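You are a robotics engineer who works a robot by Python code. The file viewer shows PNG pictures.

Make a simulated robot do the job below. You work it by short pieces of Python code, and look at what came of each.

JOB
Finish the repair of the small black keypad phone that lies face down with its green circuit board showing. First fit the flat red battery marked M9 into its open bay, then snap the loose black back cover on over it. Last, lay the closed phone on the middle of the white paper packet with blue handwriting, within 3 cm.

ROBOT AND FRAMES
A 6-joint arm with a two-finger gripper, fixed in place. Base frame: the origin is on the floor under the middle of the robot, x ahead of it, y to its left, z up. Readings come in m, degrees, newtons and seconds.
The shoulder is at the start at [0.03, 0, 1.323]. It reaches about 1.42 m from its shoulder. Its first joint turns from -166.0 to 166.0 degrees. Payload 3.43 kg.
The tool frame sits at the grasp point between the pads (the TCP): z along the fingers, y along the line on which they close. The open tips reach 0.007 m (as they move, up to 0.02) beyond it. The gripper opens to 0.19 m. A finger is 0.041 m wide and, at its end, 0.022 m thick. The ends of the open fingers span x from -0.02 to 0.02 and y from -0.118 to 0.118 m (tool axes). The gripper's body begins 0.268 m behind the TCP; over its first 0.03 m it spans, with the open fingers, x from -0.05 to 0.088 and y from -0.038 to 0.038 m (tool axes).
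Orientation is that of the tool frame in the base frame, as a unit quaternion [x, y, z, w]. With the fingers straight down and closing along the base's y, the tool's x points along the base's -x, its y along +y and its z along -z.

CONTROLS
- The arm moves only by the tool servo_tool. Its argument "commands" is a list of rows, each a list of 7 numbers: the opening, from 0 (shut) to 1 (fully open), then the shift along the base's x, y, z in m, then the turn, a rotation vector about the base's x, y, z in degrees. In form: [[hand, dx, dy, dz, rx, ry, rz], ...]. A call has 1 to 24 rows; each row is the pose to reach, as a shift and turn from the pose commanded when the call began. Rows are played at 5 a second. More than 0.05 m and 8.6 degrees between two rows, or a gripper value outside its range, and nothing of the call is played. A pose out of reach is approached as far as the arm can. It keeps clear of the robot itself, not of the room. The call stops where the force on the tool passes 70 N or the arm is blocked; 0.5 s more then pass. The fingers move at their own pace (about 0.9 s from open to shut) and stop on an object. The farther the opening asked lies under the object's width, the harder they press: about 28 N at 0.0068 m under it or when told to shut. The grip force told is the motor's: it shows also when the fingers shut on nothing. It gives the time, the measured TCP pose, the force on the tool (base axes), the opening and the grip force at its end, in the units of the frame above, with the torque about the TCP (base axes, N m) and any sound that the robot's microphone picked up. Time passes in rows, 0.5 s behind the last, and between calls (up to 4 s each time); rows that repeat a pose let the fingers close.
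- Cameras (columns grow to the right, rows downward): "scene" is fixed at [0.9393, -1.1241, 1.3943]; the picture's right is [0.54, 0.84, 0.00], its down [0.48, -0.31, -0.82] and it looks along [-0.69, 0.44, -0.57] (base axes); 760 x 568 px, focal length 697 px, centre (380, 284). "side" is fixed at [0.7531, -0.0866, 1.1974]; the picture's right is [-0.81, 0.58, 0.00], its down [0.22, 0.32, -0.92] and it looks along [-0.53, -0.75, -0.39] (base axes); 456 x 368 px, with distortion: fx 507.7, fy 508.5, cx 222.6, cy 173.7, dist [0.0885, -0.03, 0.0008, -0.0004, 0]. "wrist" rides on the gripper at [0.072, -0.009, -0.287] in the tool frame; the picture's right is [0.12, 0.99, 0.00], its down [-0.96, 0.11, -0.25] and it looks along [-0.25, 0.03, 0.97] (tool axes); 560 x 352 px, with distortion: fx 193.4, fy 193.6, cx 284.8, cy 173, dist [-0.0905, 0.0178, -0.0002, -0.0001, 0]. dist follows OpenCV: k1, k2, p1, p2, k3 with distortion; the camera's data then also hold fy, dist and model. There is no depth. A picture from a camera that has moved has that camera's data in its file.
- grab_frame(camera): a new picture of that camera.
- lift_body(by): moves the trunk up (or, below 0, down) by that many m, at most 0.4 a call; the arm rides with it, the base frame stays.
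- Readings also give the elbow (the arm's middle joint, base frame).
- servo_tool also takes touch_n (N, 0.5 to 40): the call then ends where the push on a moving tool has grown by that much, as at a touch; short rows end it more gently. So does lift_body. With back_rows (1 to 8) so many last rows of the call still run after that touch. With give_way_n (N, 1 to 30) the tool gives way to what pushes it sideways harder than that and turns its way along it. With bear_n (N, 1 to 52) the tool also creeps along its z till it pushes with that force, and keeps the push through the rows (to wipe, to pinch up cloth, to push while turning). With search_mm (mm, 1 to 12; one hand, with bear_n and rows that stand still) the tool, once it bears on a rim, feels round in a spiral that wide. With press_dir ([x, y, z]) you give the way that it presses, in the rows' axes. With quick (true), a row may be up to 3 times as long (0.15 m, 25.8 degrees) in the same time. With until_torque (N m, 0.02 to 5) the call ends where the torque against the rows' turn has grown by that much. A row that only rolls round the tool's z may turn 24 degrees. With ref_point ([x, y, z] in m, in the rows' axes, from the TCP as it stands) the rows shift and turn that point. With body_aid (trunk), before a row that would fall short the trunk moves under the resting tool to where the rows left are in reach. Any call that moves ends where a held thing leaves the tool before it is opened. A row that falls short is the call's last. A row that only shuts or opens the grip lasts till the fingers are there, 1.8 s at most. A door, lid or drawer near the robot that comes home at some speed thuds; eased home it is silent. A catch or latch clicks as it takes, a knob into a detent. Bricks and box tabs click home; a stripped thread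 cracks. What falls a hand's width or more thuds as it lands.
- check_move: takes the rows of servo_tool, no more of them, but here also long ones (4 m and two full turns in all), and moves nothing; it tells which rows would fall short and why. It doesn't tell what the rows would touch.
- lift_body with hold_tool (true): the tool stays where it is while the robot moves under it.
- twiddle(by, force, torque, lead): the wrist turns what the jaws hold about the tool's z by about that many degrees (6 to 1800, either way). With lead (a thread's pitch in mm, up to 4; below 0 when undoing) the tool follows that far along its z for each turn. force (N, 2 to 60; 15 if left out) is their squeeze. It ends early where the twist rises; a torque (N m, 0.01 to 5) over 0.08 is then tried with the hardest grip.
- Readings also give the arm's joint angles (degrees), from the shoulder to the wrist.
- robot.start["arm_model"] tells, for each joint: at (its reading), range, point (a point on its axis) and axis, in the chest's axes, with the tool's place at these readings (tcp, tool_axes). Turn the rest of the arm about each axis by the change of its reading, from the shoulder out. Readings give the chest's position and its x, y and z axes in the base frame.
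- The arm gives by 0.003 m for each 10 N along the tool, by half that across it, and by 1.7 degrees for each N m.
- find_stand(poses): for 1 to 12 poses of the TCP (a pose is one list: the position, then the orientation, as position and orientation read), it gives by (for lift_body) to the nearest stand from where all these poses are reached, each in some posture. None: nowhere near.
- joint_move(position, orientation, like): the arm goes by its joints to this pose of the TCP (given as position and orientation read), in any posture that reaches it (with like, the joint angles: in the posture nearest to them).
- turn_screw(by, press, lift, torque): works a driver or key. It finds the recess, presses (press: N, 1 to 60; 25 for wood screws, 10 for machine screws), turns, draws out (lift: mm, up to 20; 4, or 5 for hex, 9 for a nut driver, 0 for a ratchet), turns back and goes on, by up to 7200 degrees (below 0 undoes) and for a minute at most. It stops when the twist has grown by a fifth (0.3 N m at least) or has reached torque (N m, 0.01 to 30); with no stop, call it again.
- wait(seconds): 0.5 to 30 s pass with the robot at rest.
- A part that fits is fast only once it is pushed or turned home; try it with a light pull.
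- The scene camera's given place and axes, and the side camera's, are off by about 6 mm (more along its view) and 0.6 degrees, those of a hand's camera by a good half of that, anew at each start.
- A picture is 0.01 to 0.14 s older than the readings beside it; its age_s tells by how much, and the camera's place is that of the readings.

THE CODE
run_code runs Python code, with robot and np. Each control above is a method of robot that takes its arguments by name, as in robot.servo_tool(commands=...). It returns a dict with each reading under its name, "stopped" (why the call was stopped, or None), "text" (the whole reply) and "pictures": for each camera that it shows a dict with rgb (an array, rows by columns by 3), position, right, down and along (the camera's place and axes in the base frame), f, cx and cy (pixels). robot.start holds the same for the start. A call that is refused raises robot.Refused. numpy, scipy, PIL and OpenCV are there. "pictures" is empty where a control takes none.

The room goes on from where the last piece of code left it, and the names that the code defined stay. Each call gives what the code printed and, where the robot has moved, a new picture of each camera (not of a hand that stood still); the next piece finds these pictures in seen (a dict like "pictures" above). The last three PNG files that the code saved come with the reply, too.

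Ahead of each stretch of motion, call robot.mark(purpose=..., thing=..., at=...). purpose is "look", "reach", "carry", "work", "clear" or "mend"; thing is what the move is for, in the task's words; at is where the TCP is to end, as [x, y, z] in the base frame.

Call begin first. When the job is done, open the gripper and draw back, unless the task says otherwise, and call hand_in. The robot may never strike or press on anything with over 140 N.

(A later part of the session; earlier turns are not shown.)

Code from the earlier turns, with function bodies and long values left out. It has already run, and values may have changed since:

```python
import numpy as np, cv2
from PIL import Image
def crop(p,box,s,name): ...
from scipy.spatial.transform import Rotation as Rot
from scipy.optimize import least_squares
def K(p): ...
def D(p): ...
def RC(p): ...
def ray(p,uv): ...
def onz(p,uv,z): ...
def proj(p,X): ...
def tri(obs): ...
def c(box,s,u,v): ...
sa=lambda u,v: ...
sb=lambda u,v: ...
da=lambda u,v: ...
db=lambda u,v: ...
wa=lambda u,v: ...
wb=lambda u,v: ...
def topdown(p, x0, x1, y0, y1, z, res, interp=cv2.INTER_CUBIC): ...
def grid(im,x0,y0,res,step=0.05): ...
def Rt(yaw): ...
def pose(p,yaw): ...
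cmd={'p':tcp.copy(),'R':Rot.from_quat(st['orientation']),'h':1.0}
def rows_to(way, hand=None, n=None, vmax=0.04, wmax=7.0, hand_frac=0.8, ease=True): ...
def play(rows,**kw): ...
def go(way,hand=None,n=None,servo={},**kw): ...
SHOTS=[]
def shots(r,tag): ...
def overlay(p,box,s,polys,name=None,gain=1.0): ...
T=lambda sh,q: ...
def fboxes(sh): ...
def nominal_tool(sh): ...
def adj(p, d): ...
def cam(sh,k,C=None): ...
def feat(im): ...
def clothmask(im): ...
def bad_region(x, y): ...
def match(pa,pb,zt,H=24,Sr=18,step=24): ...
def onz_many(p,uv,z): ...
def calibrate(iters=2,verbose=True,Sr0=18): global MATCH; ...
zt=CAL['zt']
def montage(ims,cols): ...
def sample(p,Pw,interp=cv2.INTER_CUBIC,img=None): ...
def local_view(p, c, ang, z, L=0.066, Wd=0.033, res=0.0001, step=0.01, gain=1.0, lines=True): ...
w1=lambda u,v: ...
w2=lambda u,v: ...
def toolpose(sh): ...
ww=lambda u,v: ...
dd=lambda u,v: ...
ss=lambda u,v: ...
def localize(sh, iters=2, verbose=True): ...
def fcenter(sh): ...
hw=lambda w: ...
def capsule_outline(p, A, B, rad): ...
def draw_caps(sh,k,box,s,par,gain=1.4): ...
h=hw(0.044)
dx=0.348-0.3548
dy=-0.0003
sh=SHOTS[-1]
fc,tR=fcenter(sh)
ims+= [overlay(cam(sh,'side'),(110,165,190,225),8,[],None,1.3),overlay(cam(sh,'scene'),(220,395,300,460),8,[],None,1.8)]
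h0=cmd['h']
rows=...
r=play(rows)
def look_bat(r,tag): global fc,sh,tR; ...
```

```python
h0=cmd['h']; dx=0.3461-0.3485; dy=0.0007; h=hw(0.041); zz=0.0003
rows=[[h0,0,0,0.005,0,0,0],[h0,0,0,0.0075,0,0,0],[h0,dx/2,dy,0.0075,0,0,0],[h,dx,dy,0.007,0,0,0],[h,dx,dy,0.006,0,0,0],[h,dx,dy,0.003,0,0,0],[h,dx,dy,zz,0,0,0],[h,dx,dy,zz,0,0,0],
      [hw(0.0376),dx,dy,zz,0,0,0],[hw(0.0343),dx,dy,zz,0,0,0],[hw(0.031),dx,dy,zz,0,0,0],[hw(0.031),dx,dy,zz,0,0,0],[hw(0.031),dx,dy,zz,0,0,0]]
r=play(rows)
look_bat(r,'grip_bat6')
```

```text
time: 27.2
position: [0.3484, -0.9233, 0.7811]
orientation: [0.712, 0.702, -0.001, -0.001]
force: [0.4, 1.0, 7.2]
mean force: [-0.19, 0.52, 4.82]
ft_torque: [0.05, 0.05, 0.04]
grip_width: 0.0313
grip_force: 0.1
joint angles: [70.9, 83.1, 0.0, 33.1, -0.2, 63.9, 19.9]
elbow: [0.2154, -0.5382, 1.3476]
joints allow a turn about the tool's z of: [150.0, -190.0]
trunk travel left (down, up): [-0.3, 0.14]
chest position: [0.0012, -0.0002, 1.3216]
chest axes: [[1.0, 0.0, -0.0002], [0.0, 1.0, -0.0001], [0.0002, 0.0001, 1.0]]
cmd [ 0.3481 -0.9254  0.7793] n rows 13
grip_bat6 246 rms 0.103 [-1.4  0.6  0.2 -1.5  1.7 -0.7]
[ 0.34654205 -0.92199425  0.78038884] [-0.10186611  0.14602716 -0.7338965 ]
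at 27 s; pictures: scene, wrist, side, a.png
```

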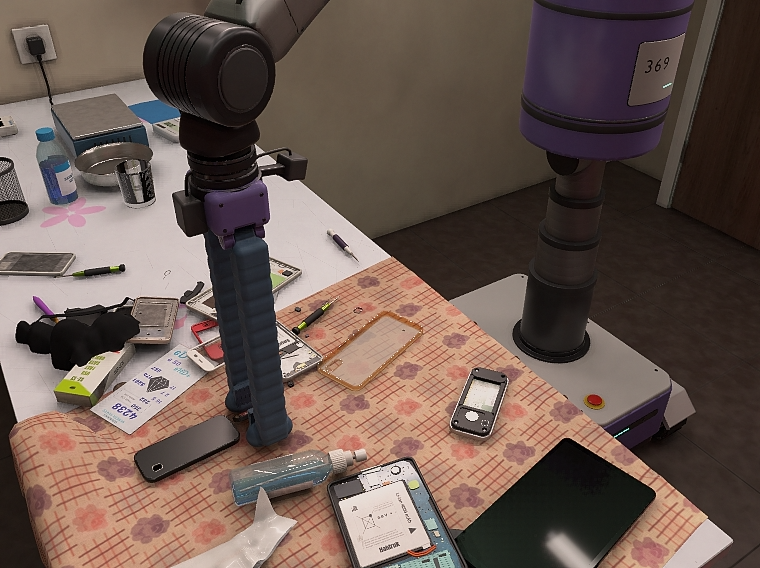

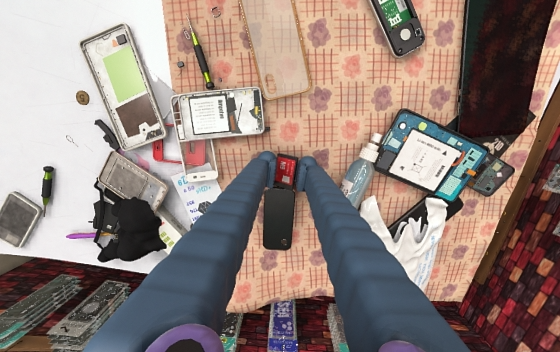

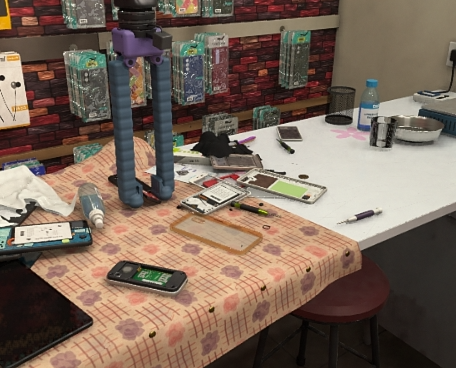

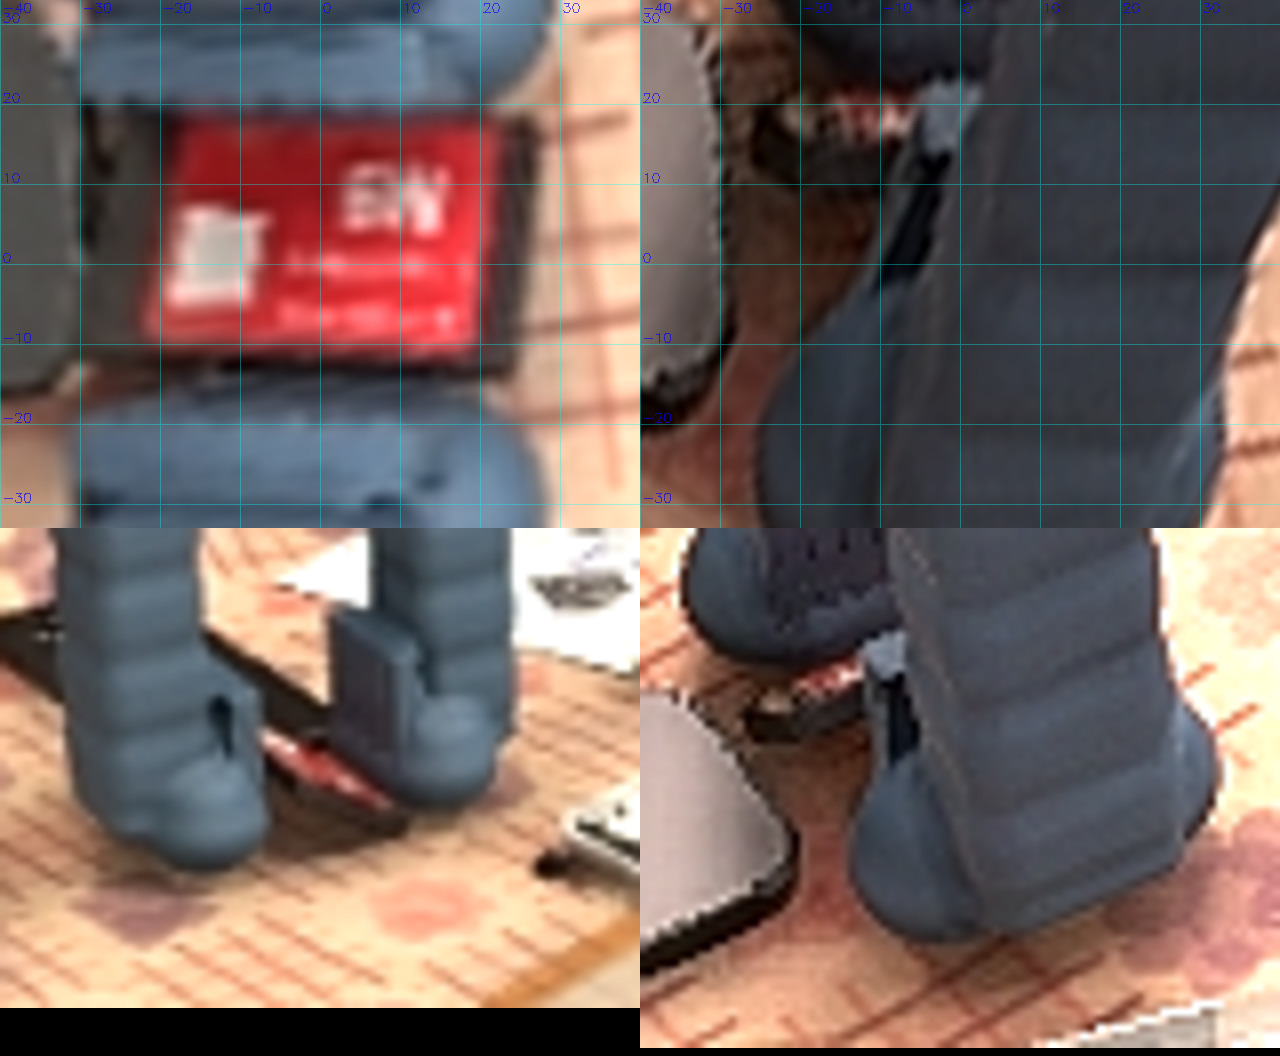

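```python
sh=SHOTS[-1]; Wc,Sc,Dc=cam(sh,'wrist'),cam(sh,'scene'),cam(sh,'side')
crop(Wc,(262,145,312,195),20,'a.png')
overlay(Dc,(130,180,170,215),26,[],'b.png',1.6)
overlay(Sc,(225,400,275,435),22,[],'c.png',2.2)
```

```text
at 27 s; pictures: a.png, b.png, c.png
```

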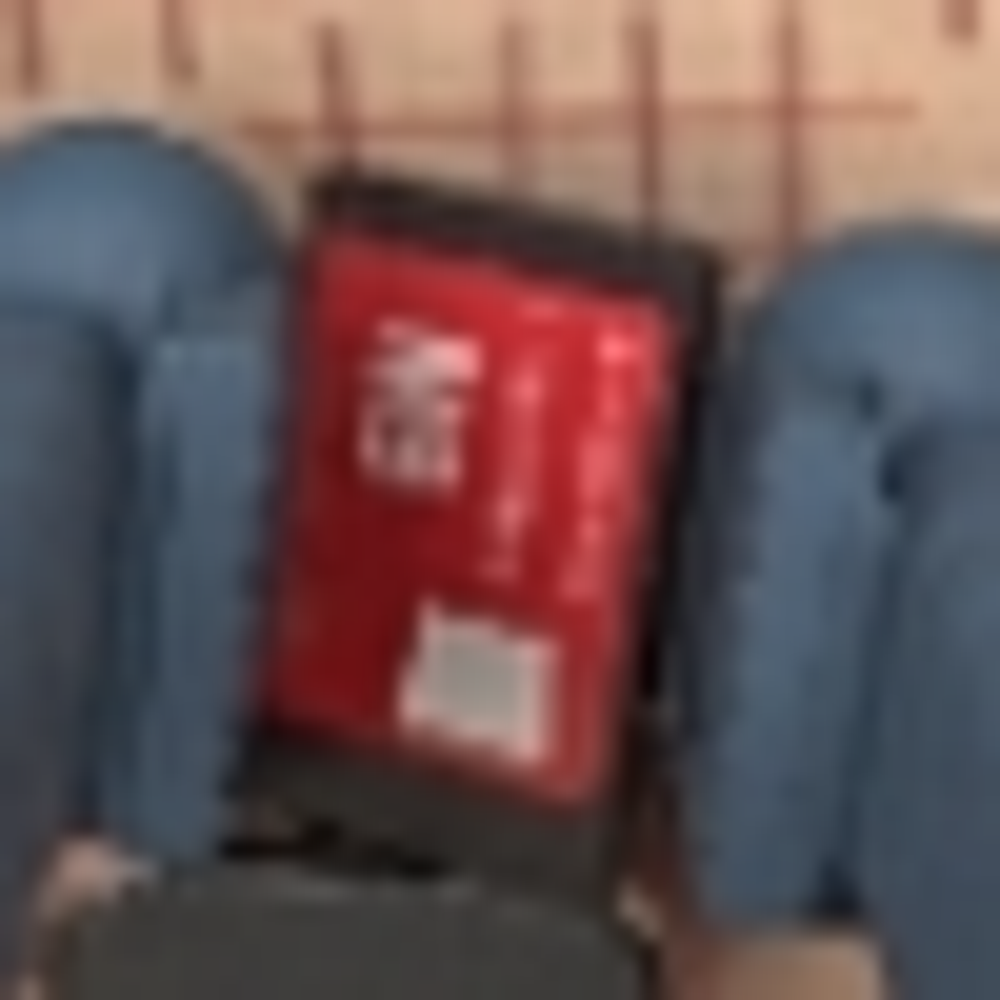

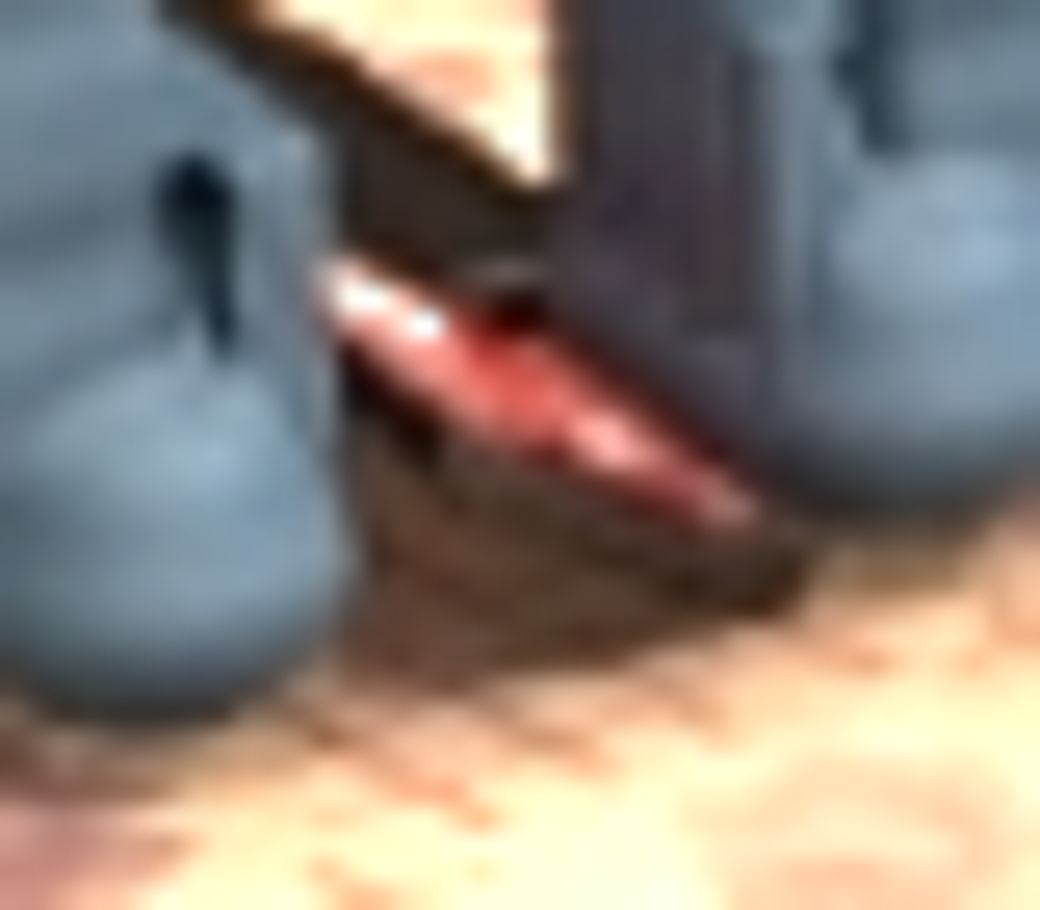

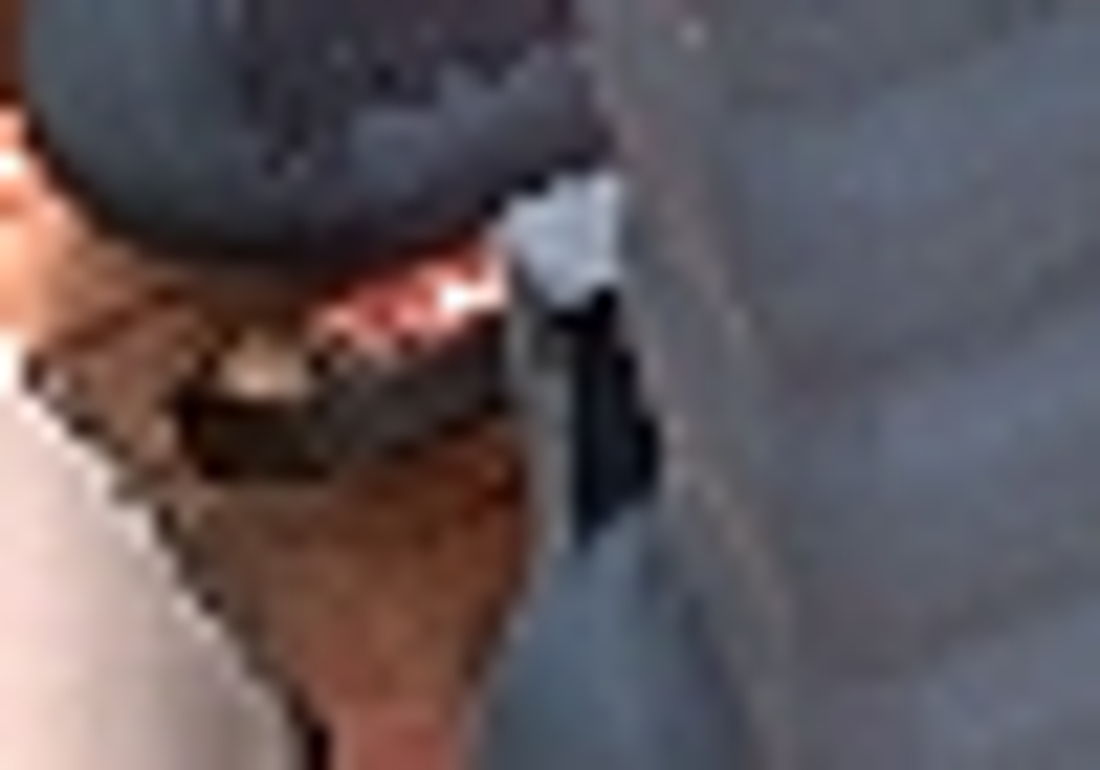

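```python
def box_edges(pos,R,hl,hw_,z0,z1):
    top=np.array([[hl,hw_,z1],[hl,-hw_,z1],[-hl,-hw_,z1],[-hl,hw_,z1]]); bot=top.copy(); bot[:,2]=z0
    return pos+R.apply(top),pos+R.apply(bot)
# battery frame: x = long axis (toward base +y now), y = left of it (base -x), origin at top centre
obs=[(Wc,c((262,145),20,312,240),[21.7,16.5]),(Wc,c((262,145),20,672,310),[21.7,-16.5]),(Wc,c((262,145),20,597,808),[-18.5,-16.5]),(Wc,c((262,145),20,250,712),[-18.5,16.5]),
(Wc,c((262,145),20,478,682),[-11,-3.9]),(Dc,c((130,180),26,765,515),[21.7,16.5]),(Dc,c((130,180),26,455,415),[21.7,-16.5]),(Sc,c((225,400),22,335,368),[-18.5,-16.5]),(Sc,c((225,400),22,470,292),[-11,-3.9])]
def bp(v): return v[:3],Rot.from_euler('xyz',v[3:],degrees=True)
def rs(v):
    p,R=bp(v); return np.concatenate([proj(q,p+R.apply(np.r_[np.array(x)/1000,0]))[0]-uv for q,uv,x in obs])
s=least_squares(rs,[0.346,-0.924,0.775,-30,0,90],x_scale=[.001]*3+[1]*3,loss='soft_l1'); print(s.x,np.round(s.fun,1))
p,R=bp(s.x); top,bot=box_edges(p,R,0.0265,0.017,-0.0055,0)
print('rel fc x, y, height mm'); print(np.round((np.r_[top,bot]-[fc[0],fc[1],zt])*1000,1))
pl=[(top,(255,255,0),True),(bot,(0,255,0),True)]
Image.fromarray(montage([overlay(Wc,(262,145,312,195),12,pl,None,1.3),overlay(Dc,(130,180,170,215),15,pl,None,1.6),overlay(Sc,(225,400,275,435),12,pl,None,2.2)],2)).save('a.png')
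```

```text
[  0.34339257  -0.92326245   0.77797147 -34.09098564   3.55503415
  87.64315319] [-0.  -0.3 -0.1  0.2 -0.5  1.4 -0.4  0.8 -0.7  0.9  0.5  0.7 -0.5 -0.6
  5.4  0.1  2.2  0.3]
rel fc x, y, height mm
[[-16.2  25.1   5.5]
 [ 12.   25.2  24.5]
 [  9.9 -27.7  27.8]
 [-18.3 -27.7   8.7]
 [-13.1  24.7   0.9]
 [ 15.1  24.8  19.9]
 [ 12.9 -28.1  23.2]
 [-15.3 -28.1   4.2]]
at 27 s; pictures: a.png
```

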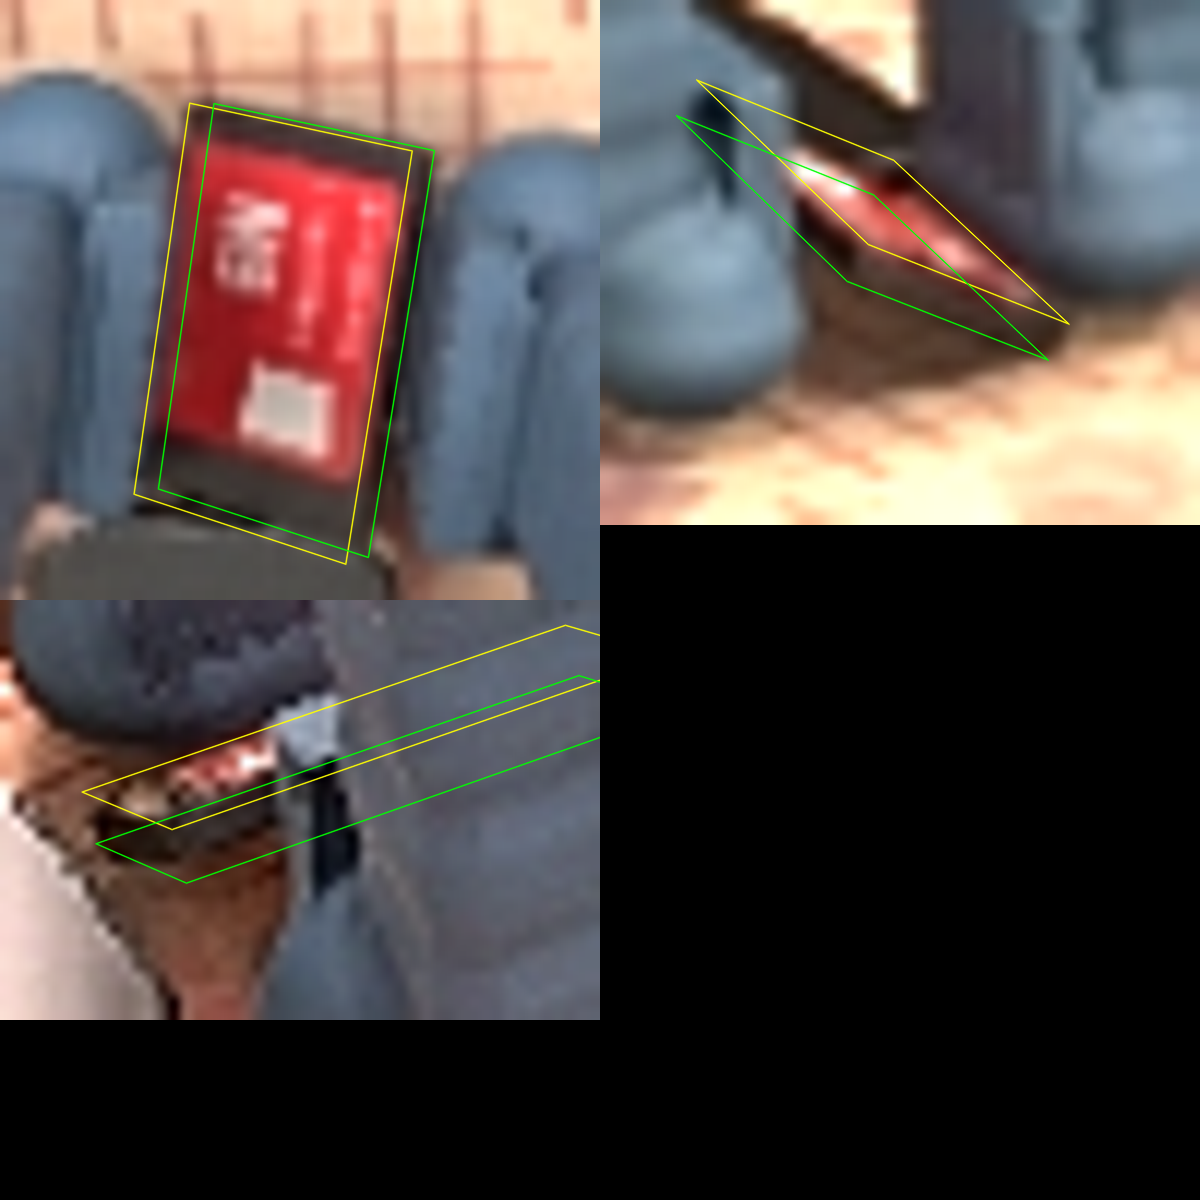

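```python
r=play([[hw(0.0278),0,0,0.0003,0,0,0]]*3)
look_bat(r,'grip_bat7')
```

```text
time: 28.3
position: [0.3485, -0.9239, 0.7829]
orientation: [0.713, 0.702, -0.003, -0.002]
force: [2.1, 0.6, 8.9]
mean force: [1.36, 0.74, 9.2]
ft_torque: [0.01, 0.11, 0.0]
grip_width: 0.028
grip_force: 1.5
joint angles: [70.8, 83.1, 0.0, 32.9, -0.4, 64.0, 20.2]
elbow: [0.2169, -0.542, 1.3481]
joints allow a turn about the tool's z of: [150.0, -190.0]
trunk travel left (down, up): [-0.3, 0.14]
chest position: [0.0014, 0.0, 1.3216]
chest axes: [[1.0, 0.0, -0.0004], [0.0, 1.0, -0.0003], [0.0004, 0.0003, 1.0]]
cmd [ 0.3481 -0.9254  0.7796] n rows 3
grip_bat7 246 rms 0.102 [-1.3  1.9  0.9 -0.3 -0.9 -1.5]
[ 0.3466854  -0.92270784  0.78251688] [-0.13129002  0.42469068 -0.837978  ]
at 28 s; pictures: scene, wrist, side, a.png
```

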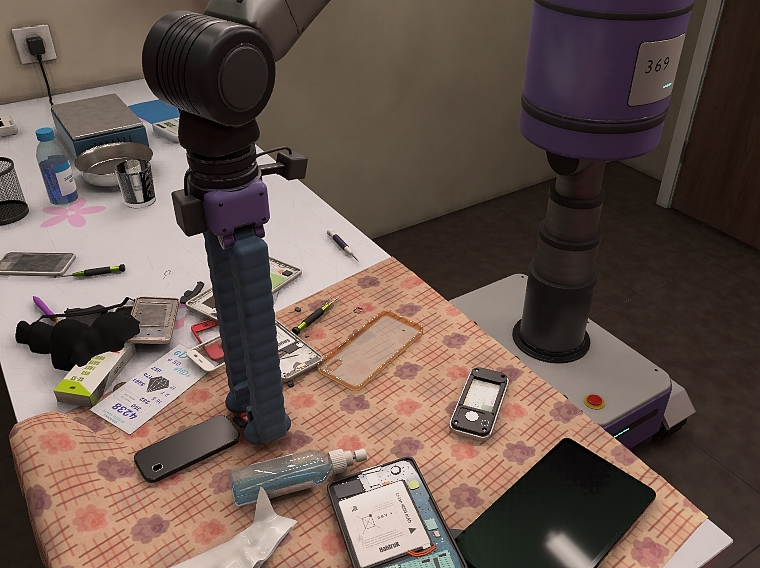

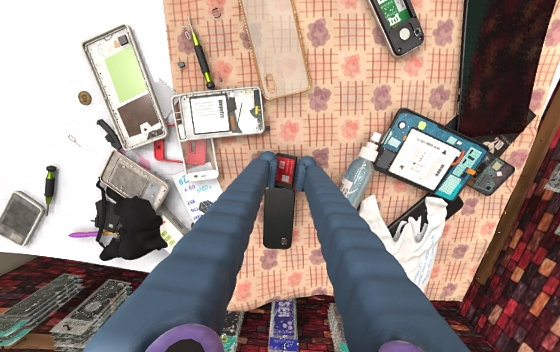

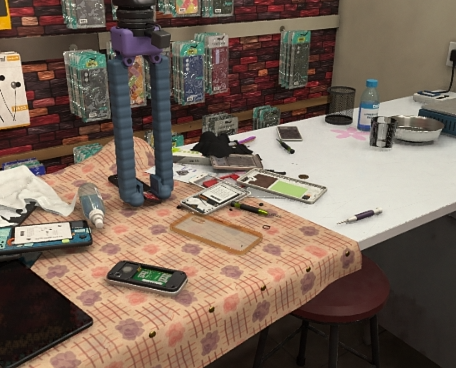

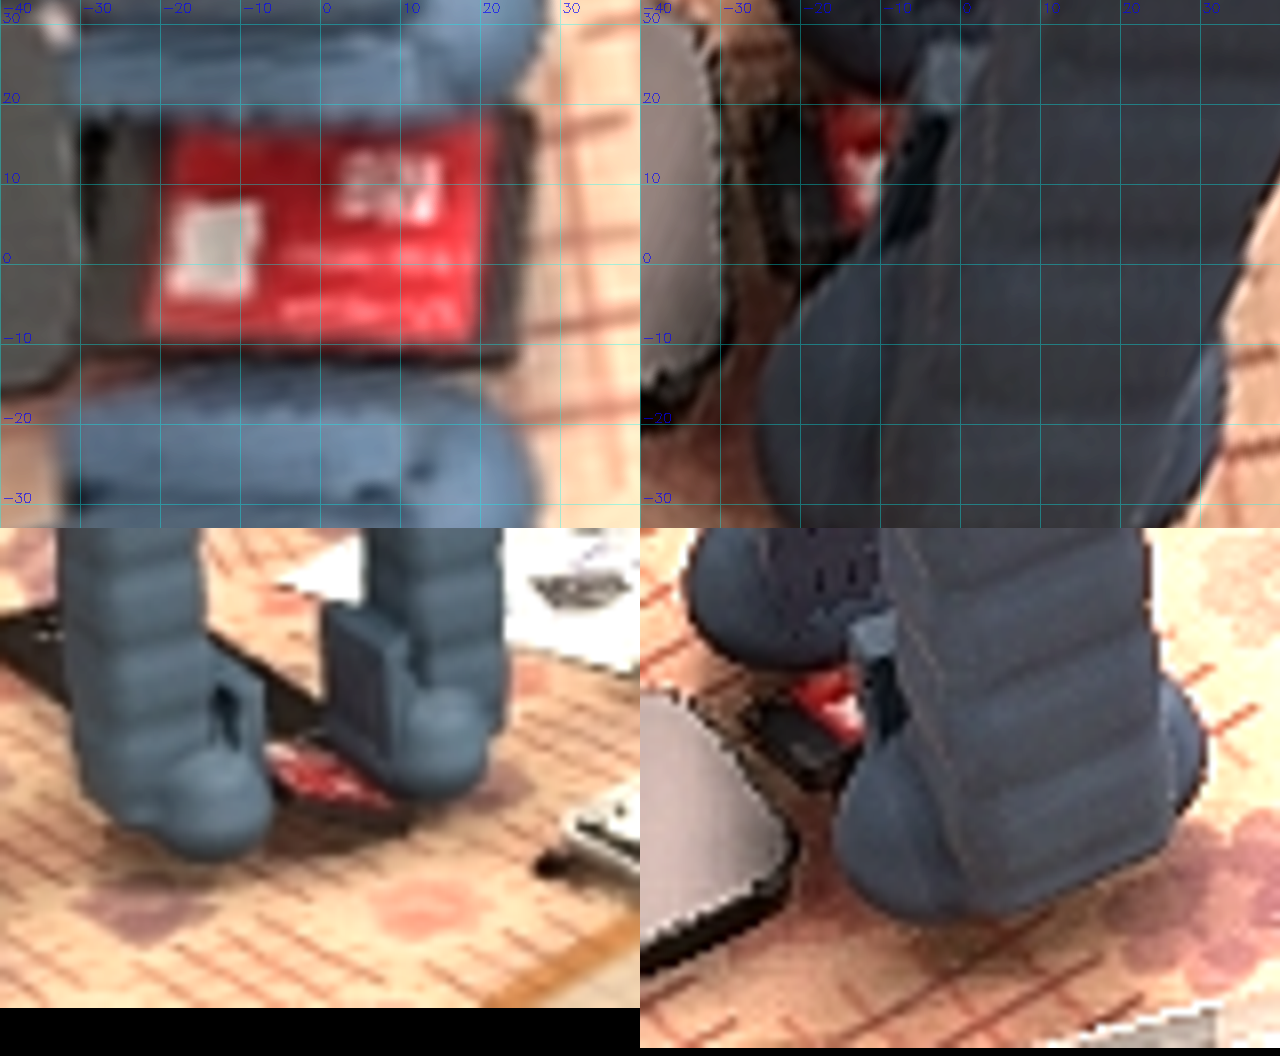

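```python
def Rlean(yaw,th): return Rt(yaw)*Rot.from_euler('y',-th,degrees=True)
print(Rlean(-90,15).apply([0,0,1]),Rlean(-90,15).apply([1,0,0]))
off=cmd['p']-np.array([0.3465,-0.9225,0.7796]); print('cmd - fc',off)
p0=cmd['p'].copy()
rows=[[hw(0.0278),0,0,0.004,0,0,0],[hw(0.034),0,0,0.0065,0,0,0],[hw(0.042),0,0,0.008,0,0,0]]
tgt=np.array([0.348,-0.930,0.795])+off
rv=(Rlean(-90.7,15)*cmd['R'].inv()).as_rotvec(degrees=True); d=tgt-p0
for f,zf in((0.15,0.0115),(0.45,0.0145),(0.8,d[2]),(1,d[2])):
    rows.append([hw(0.047),d[0]*f,d[1]*f,zf,*(rv*f)])
r=play([[float(x) for x in q] for q in rows])
look_bat(r,'lean_hover')
```

```text
[ 2.77555756e-17 -2.58819045e-01 -9.65925826e-01] [-1.63064007e-16  9.65925826e-01 -2.58819045e-01]
cmd - fc [ 0.00160359 -0.00290054  0.        ]
time: 30.2
position: [0.3494, -0.931, 0.7953]
orientation: [0.705, 0.696, -0.092, 0.094]
force: [-0.3, 0.2, -0.5]
ft_torque: [0.02, 0.0, 0.0]
grip_width: 0.0472
grip_force: 0.1
joint angles: [68.8, 70.1, 0.0, 65.9, -10.6, 30.3, 30.5]
elbow: [0.2288, -0.5128, 1.478]
joints allow a turn about the tool's z of: [140.0, -200.0]
trunk travel left (down, up): [-0.3, 0.14]
chest position: [0.0014, -0.0004, 1.3216]
chest axes: [[1.0, 0.0, -0.0004], [0.0, 1.0, 0.0], [0.0004, 0.0, 1.0]]
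cmd [ 0.3496 -0.9329  0.795 ] n rows 7
lean_hover 214 rms 0.116 [-0.1  1.9  0.5  2.2 -3.5 -1.1]
[ 0.34694009 -0.92994994  0.79428505] [-15.08558023  -0.03401728  -0.83332793]
at 30 s; pictures: scene, wrist, side, a.png
```

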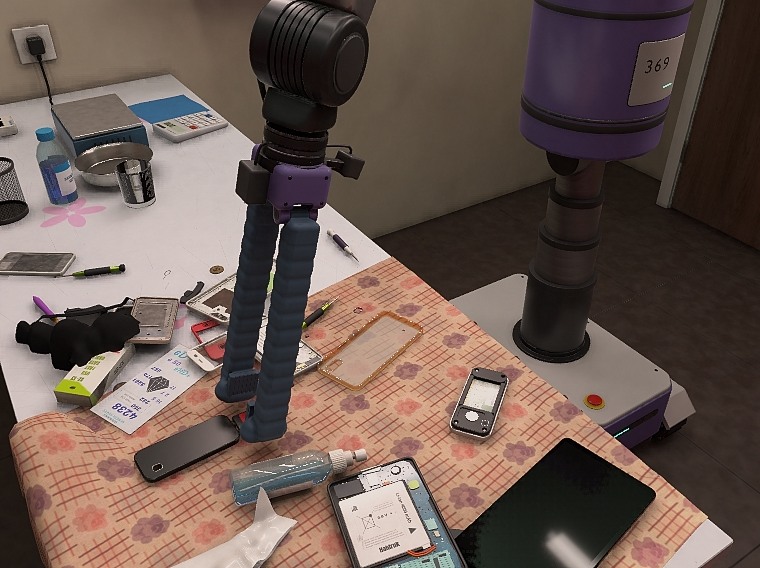

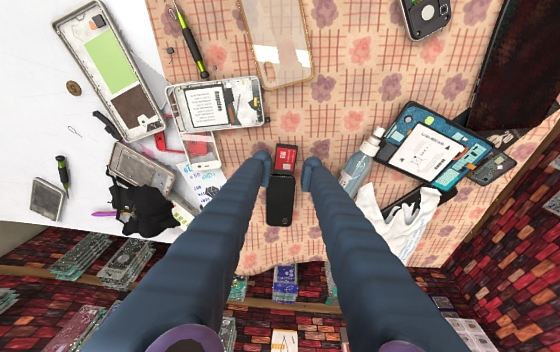

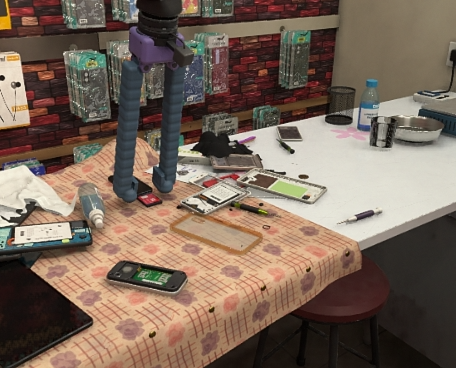

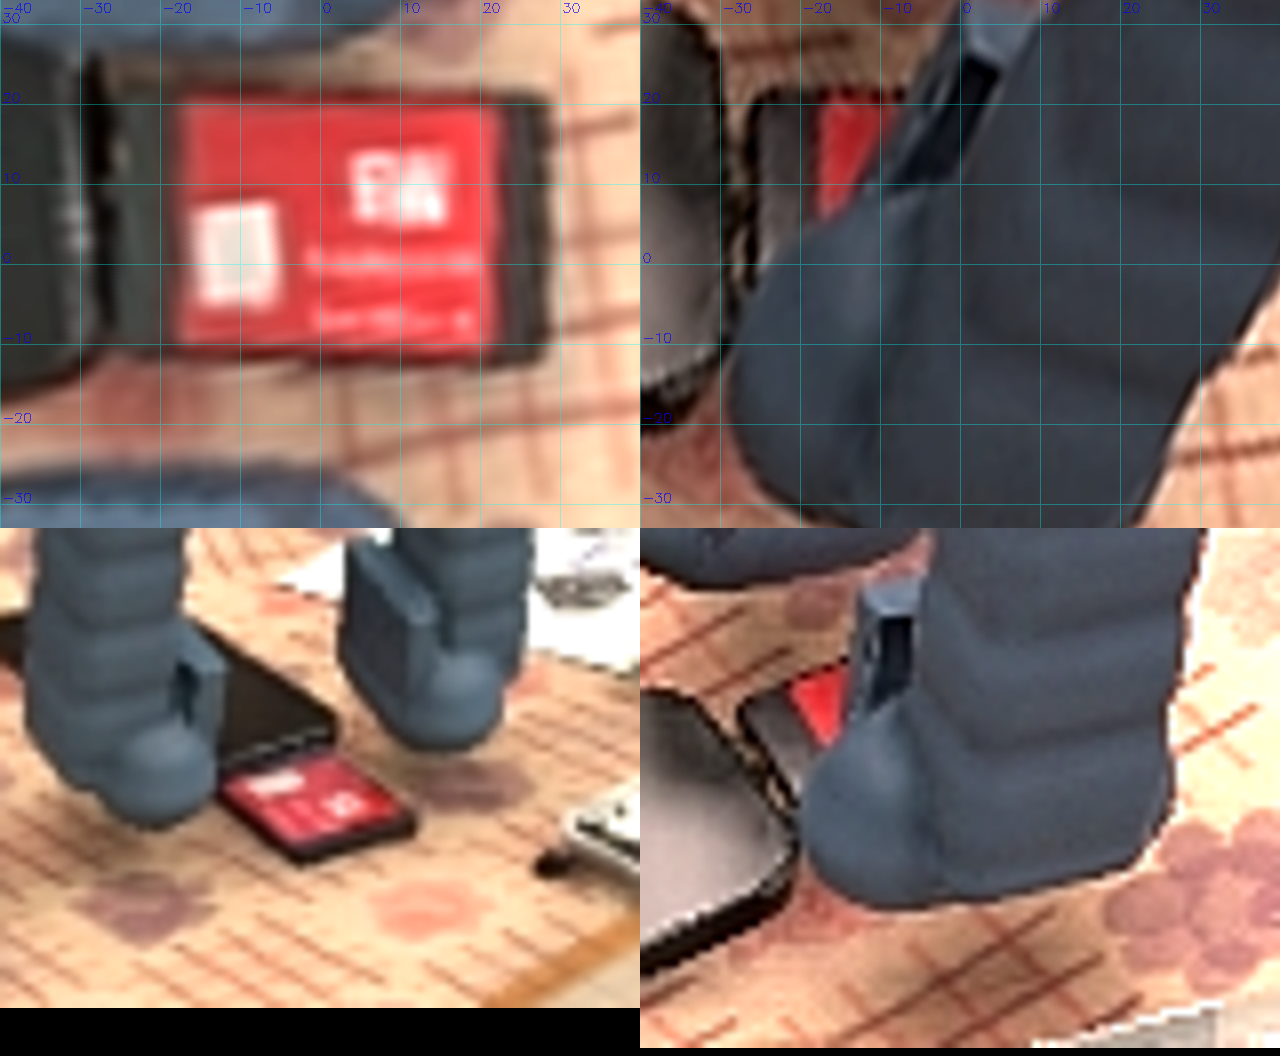

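```python
h=cmd['h']; dx=-0.003; dy=0.001
rows=[[h,dx*0.6,dy,-0.003,0,0,0],[h,dx,dy,-0.007,0,0,0],[h,dx,dy,-0.010,0,0,0],[h,dx,dy,-0.012,0,0,0],[h,dx,dy,-0.0137,0,0,0],[h,dx,dy,-0.0137,0,0,0],[h,dx,dy,-0.0137,0,0,0],[h,dx,dy,-0.0137,0,0,0]]
r=play(rows)
look_bat(r,'lean_touch')
```

```text
time: 31.8
position: [0.3468, -0.9292, 0.7845]
orientation: [0.706, 0.696, -0.091, 0.091]
force: [-0.6, 2.5, 5.1]
mean force: [-1.39, 1.93, 5.03]
ft_torque: [0.08, 0.09, -0.02]
grip_width: 0.0472
grip_force: 0.0
joint angles: [68.9, 71.0, 0.0, 65.3, -10.8, 30.3, 30.6]
elbow: [0.2305, -0.5179, 1.4644]
joints allow a turn about the tool's z of: [140.0, -200.0]
trunk travel left (down, up): [-0.3, 0.14]
chest position: [0.0014, -0.0002, 1.3216]
chest axes: [[1.0, 0.0, -0.0003], [0.0, 1.0, -0.0002], [0.0003, 0.0002, 1.0]]
cmd [ 0.3466 -0.9319  0.7813] n rows 8
lean_touch 205 rms 0.1 [ 0.2  1.2  0.8  0.3 -1.5 -1.7]
[ 0.34438169 -0.92915896  0.78283213] [-14.7943953    0.18430968  -0.85663825]
at 32 s; pictures: scene, wrist, side, a.png
```

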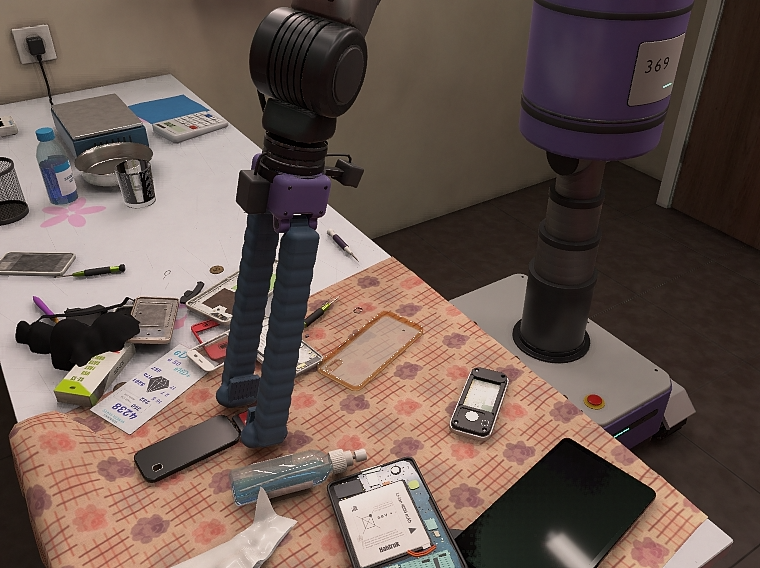

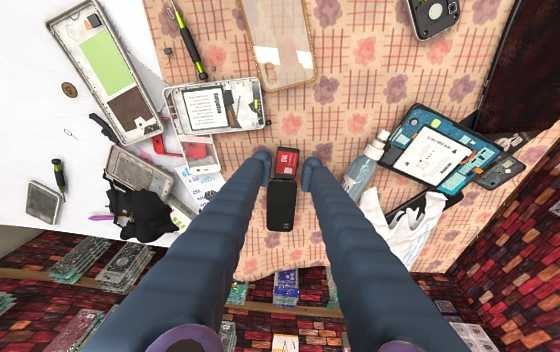

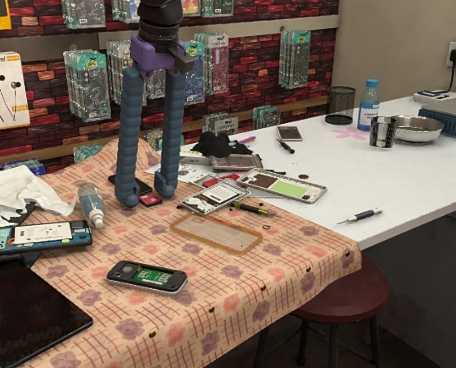

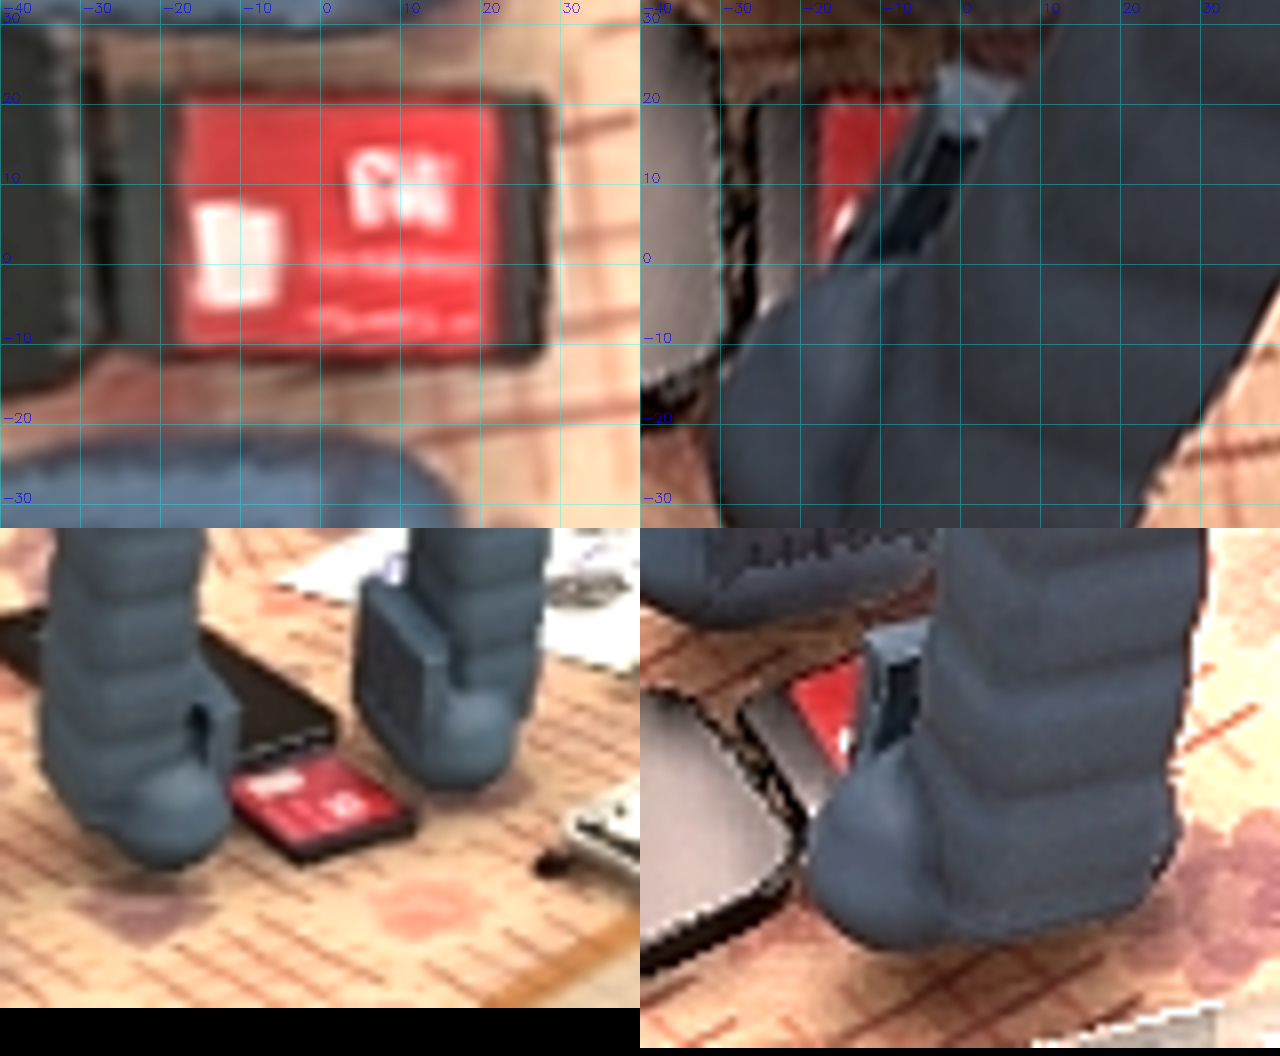

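```python
z=0.0008
rows=[[hw(w),-0.0003,0,z,0,0,0] for w in (0.0425,0.0385,0.035,0.0315,0.0315,0.0315)]
r=play(rows)
look_bat(r,'lean_grip1')
```

```text
time: 34.0
position: [0.3466, -0.9291, 0.7846]
orientation: [0.706, 0.697, -0.091, 0.089]
force: [-0.9, 0.7, 6.2]
mean force: [-0.82, 0.88, 5.75]
ft_torque: [0.09, 0.0, 0.02]
grip_width: 0.031
grip_force: 0.1
joint angles: [68.9, 71.1, 0.0, 64.9, -10.6, 30.8, 30.4]
elbow: [0.2273, -0.5179, 1.4644]
joints allow a turn about the tool's z of: [140.0, -200.0]
trunk travel left (down, up): [-0.3, 0.14]
chest position: [0.0013, -0.0001, 1.3216]
chest axes: [[1.0, 0.0, -0.0003], [0.0, 1.0, -0.0002], [0.0003, 0.0002, 1.0]]
cmd [ 0.3463 -0.9319  0.7821] n rows 6
lean_grip1 207 rms 0.085 [-2.   1.5 -0.3  1.3 -1.3 -0.8]
[ 0.34422995 -0.92913644  0.7829468 ] [-14.56007059   0.26844624  -0.83491042]
at 34 s; pictures: scene, wrist, side, a.png
```

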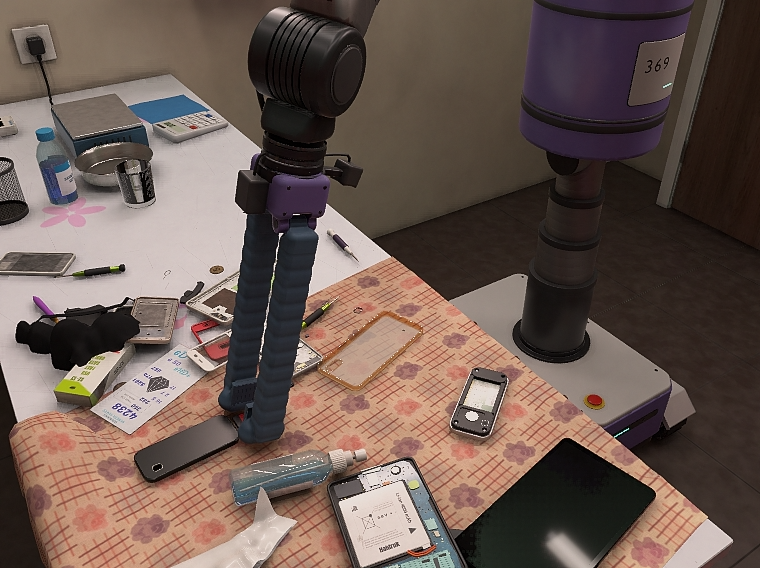

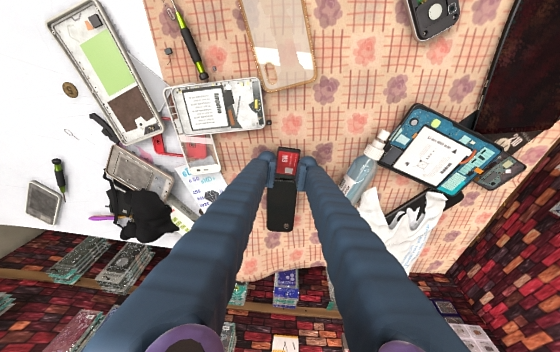

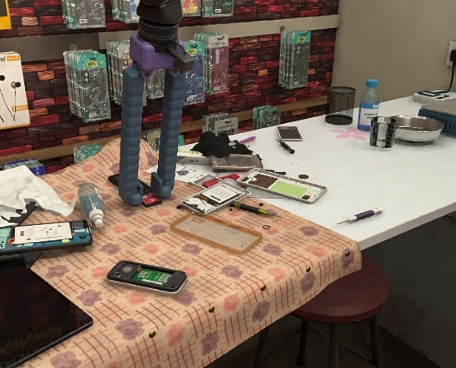

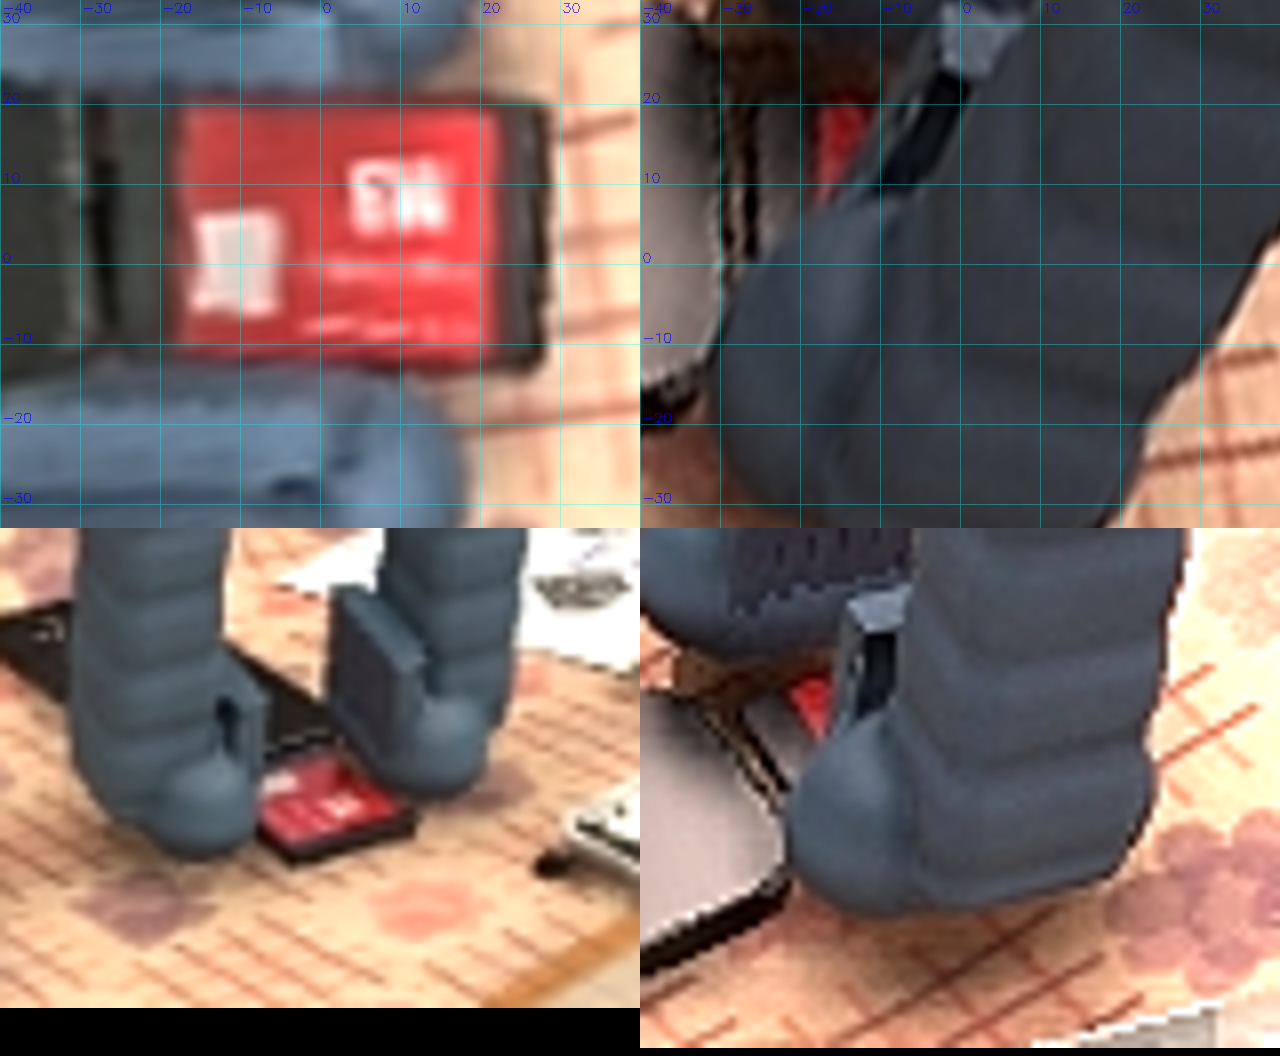

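```python
r=play([[hw(0.030),0,0,0,0,0,0]]*4)
look_bat(r,'lean_grip2')
```

```text
time: 35.6
position: [0.3468, -0.9287, 0.7848]
orientation: [0.707, 0.696, -0.092, 0.088]
force: [-1.4, 0.1, 3.0]
mean force: [-0.38, 0.37, 6.04]
ft_torque: [0.04, -0.03, 0.04]
grip_width: 0.0308
grip_force: 0.4
joint angles: [68.8, 71.1, 0.0, 65.1, -11.2, 30.7, 31.1]
elbow: [0.2293, -0.5169, 1.4673]
joints allow a turn about the tool's z of: [140.0, -200.0]
trunk travel left (down, up): [-0.3, 0.14]
chest position: [0.0013, -0.0003, 1.3216]
chest axes: [[1.0, 0.0, -0.0003], [0.0, 1.0, 0.0], [0.0003, 0.0, 1.0]]
stopped in row 4: the held thing left the tool; the commanded pose is now the measured one
cmd [ 0.3468 -0.9287  0.7848] n rows 4
lean_grip2 209 rms 0.109 [ 0.2  1.4 -0.5  1.8 -3.1  0.3]
[ 0.34437451 -0.92868524  0.78316559] [-14.6804896    0.48350685  -0.90345889]
at 36 s; pictures: scene, wrist, side, a.png
```

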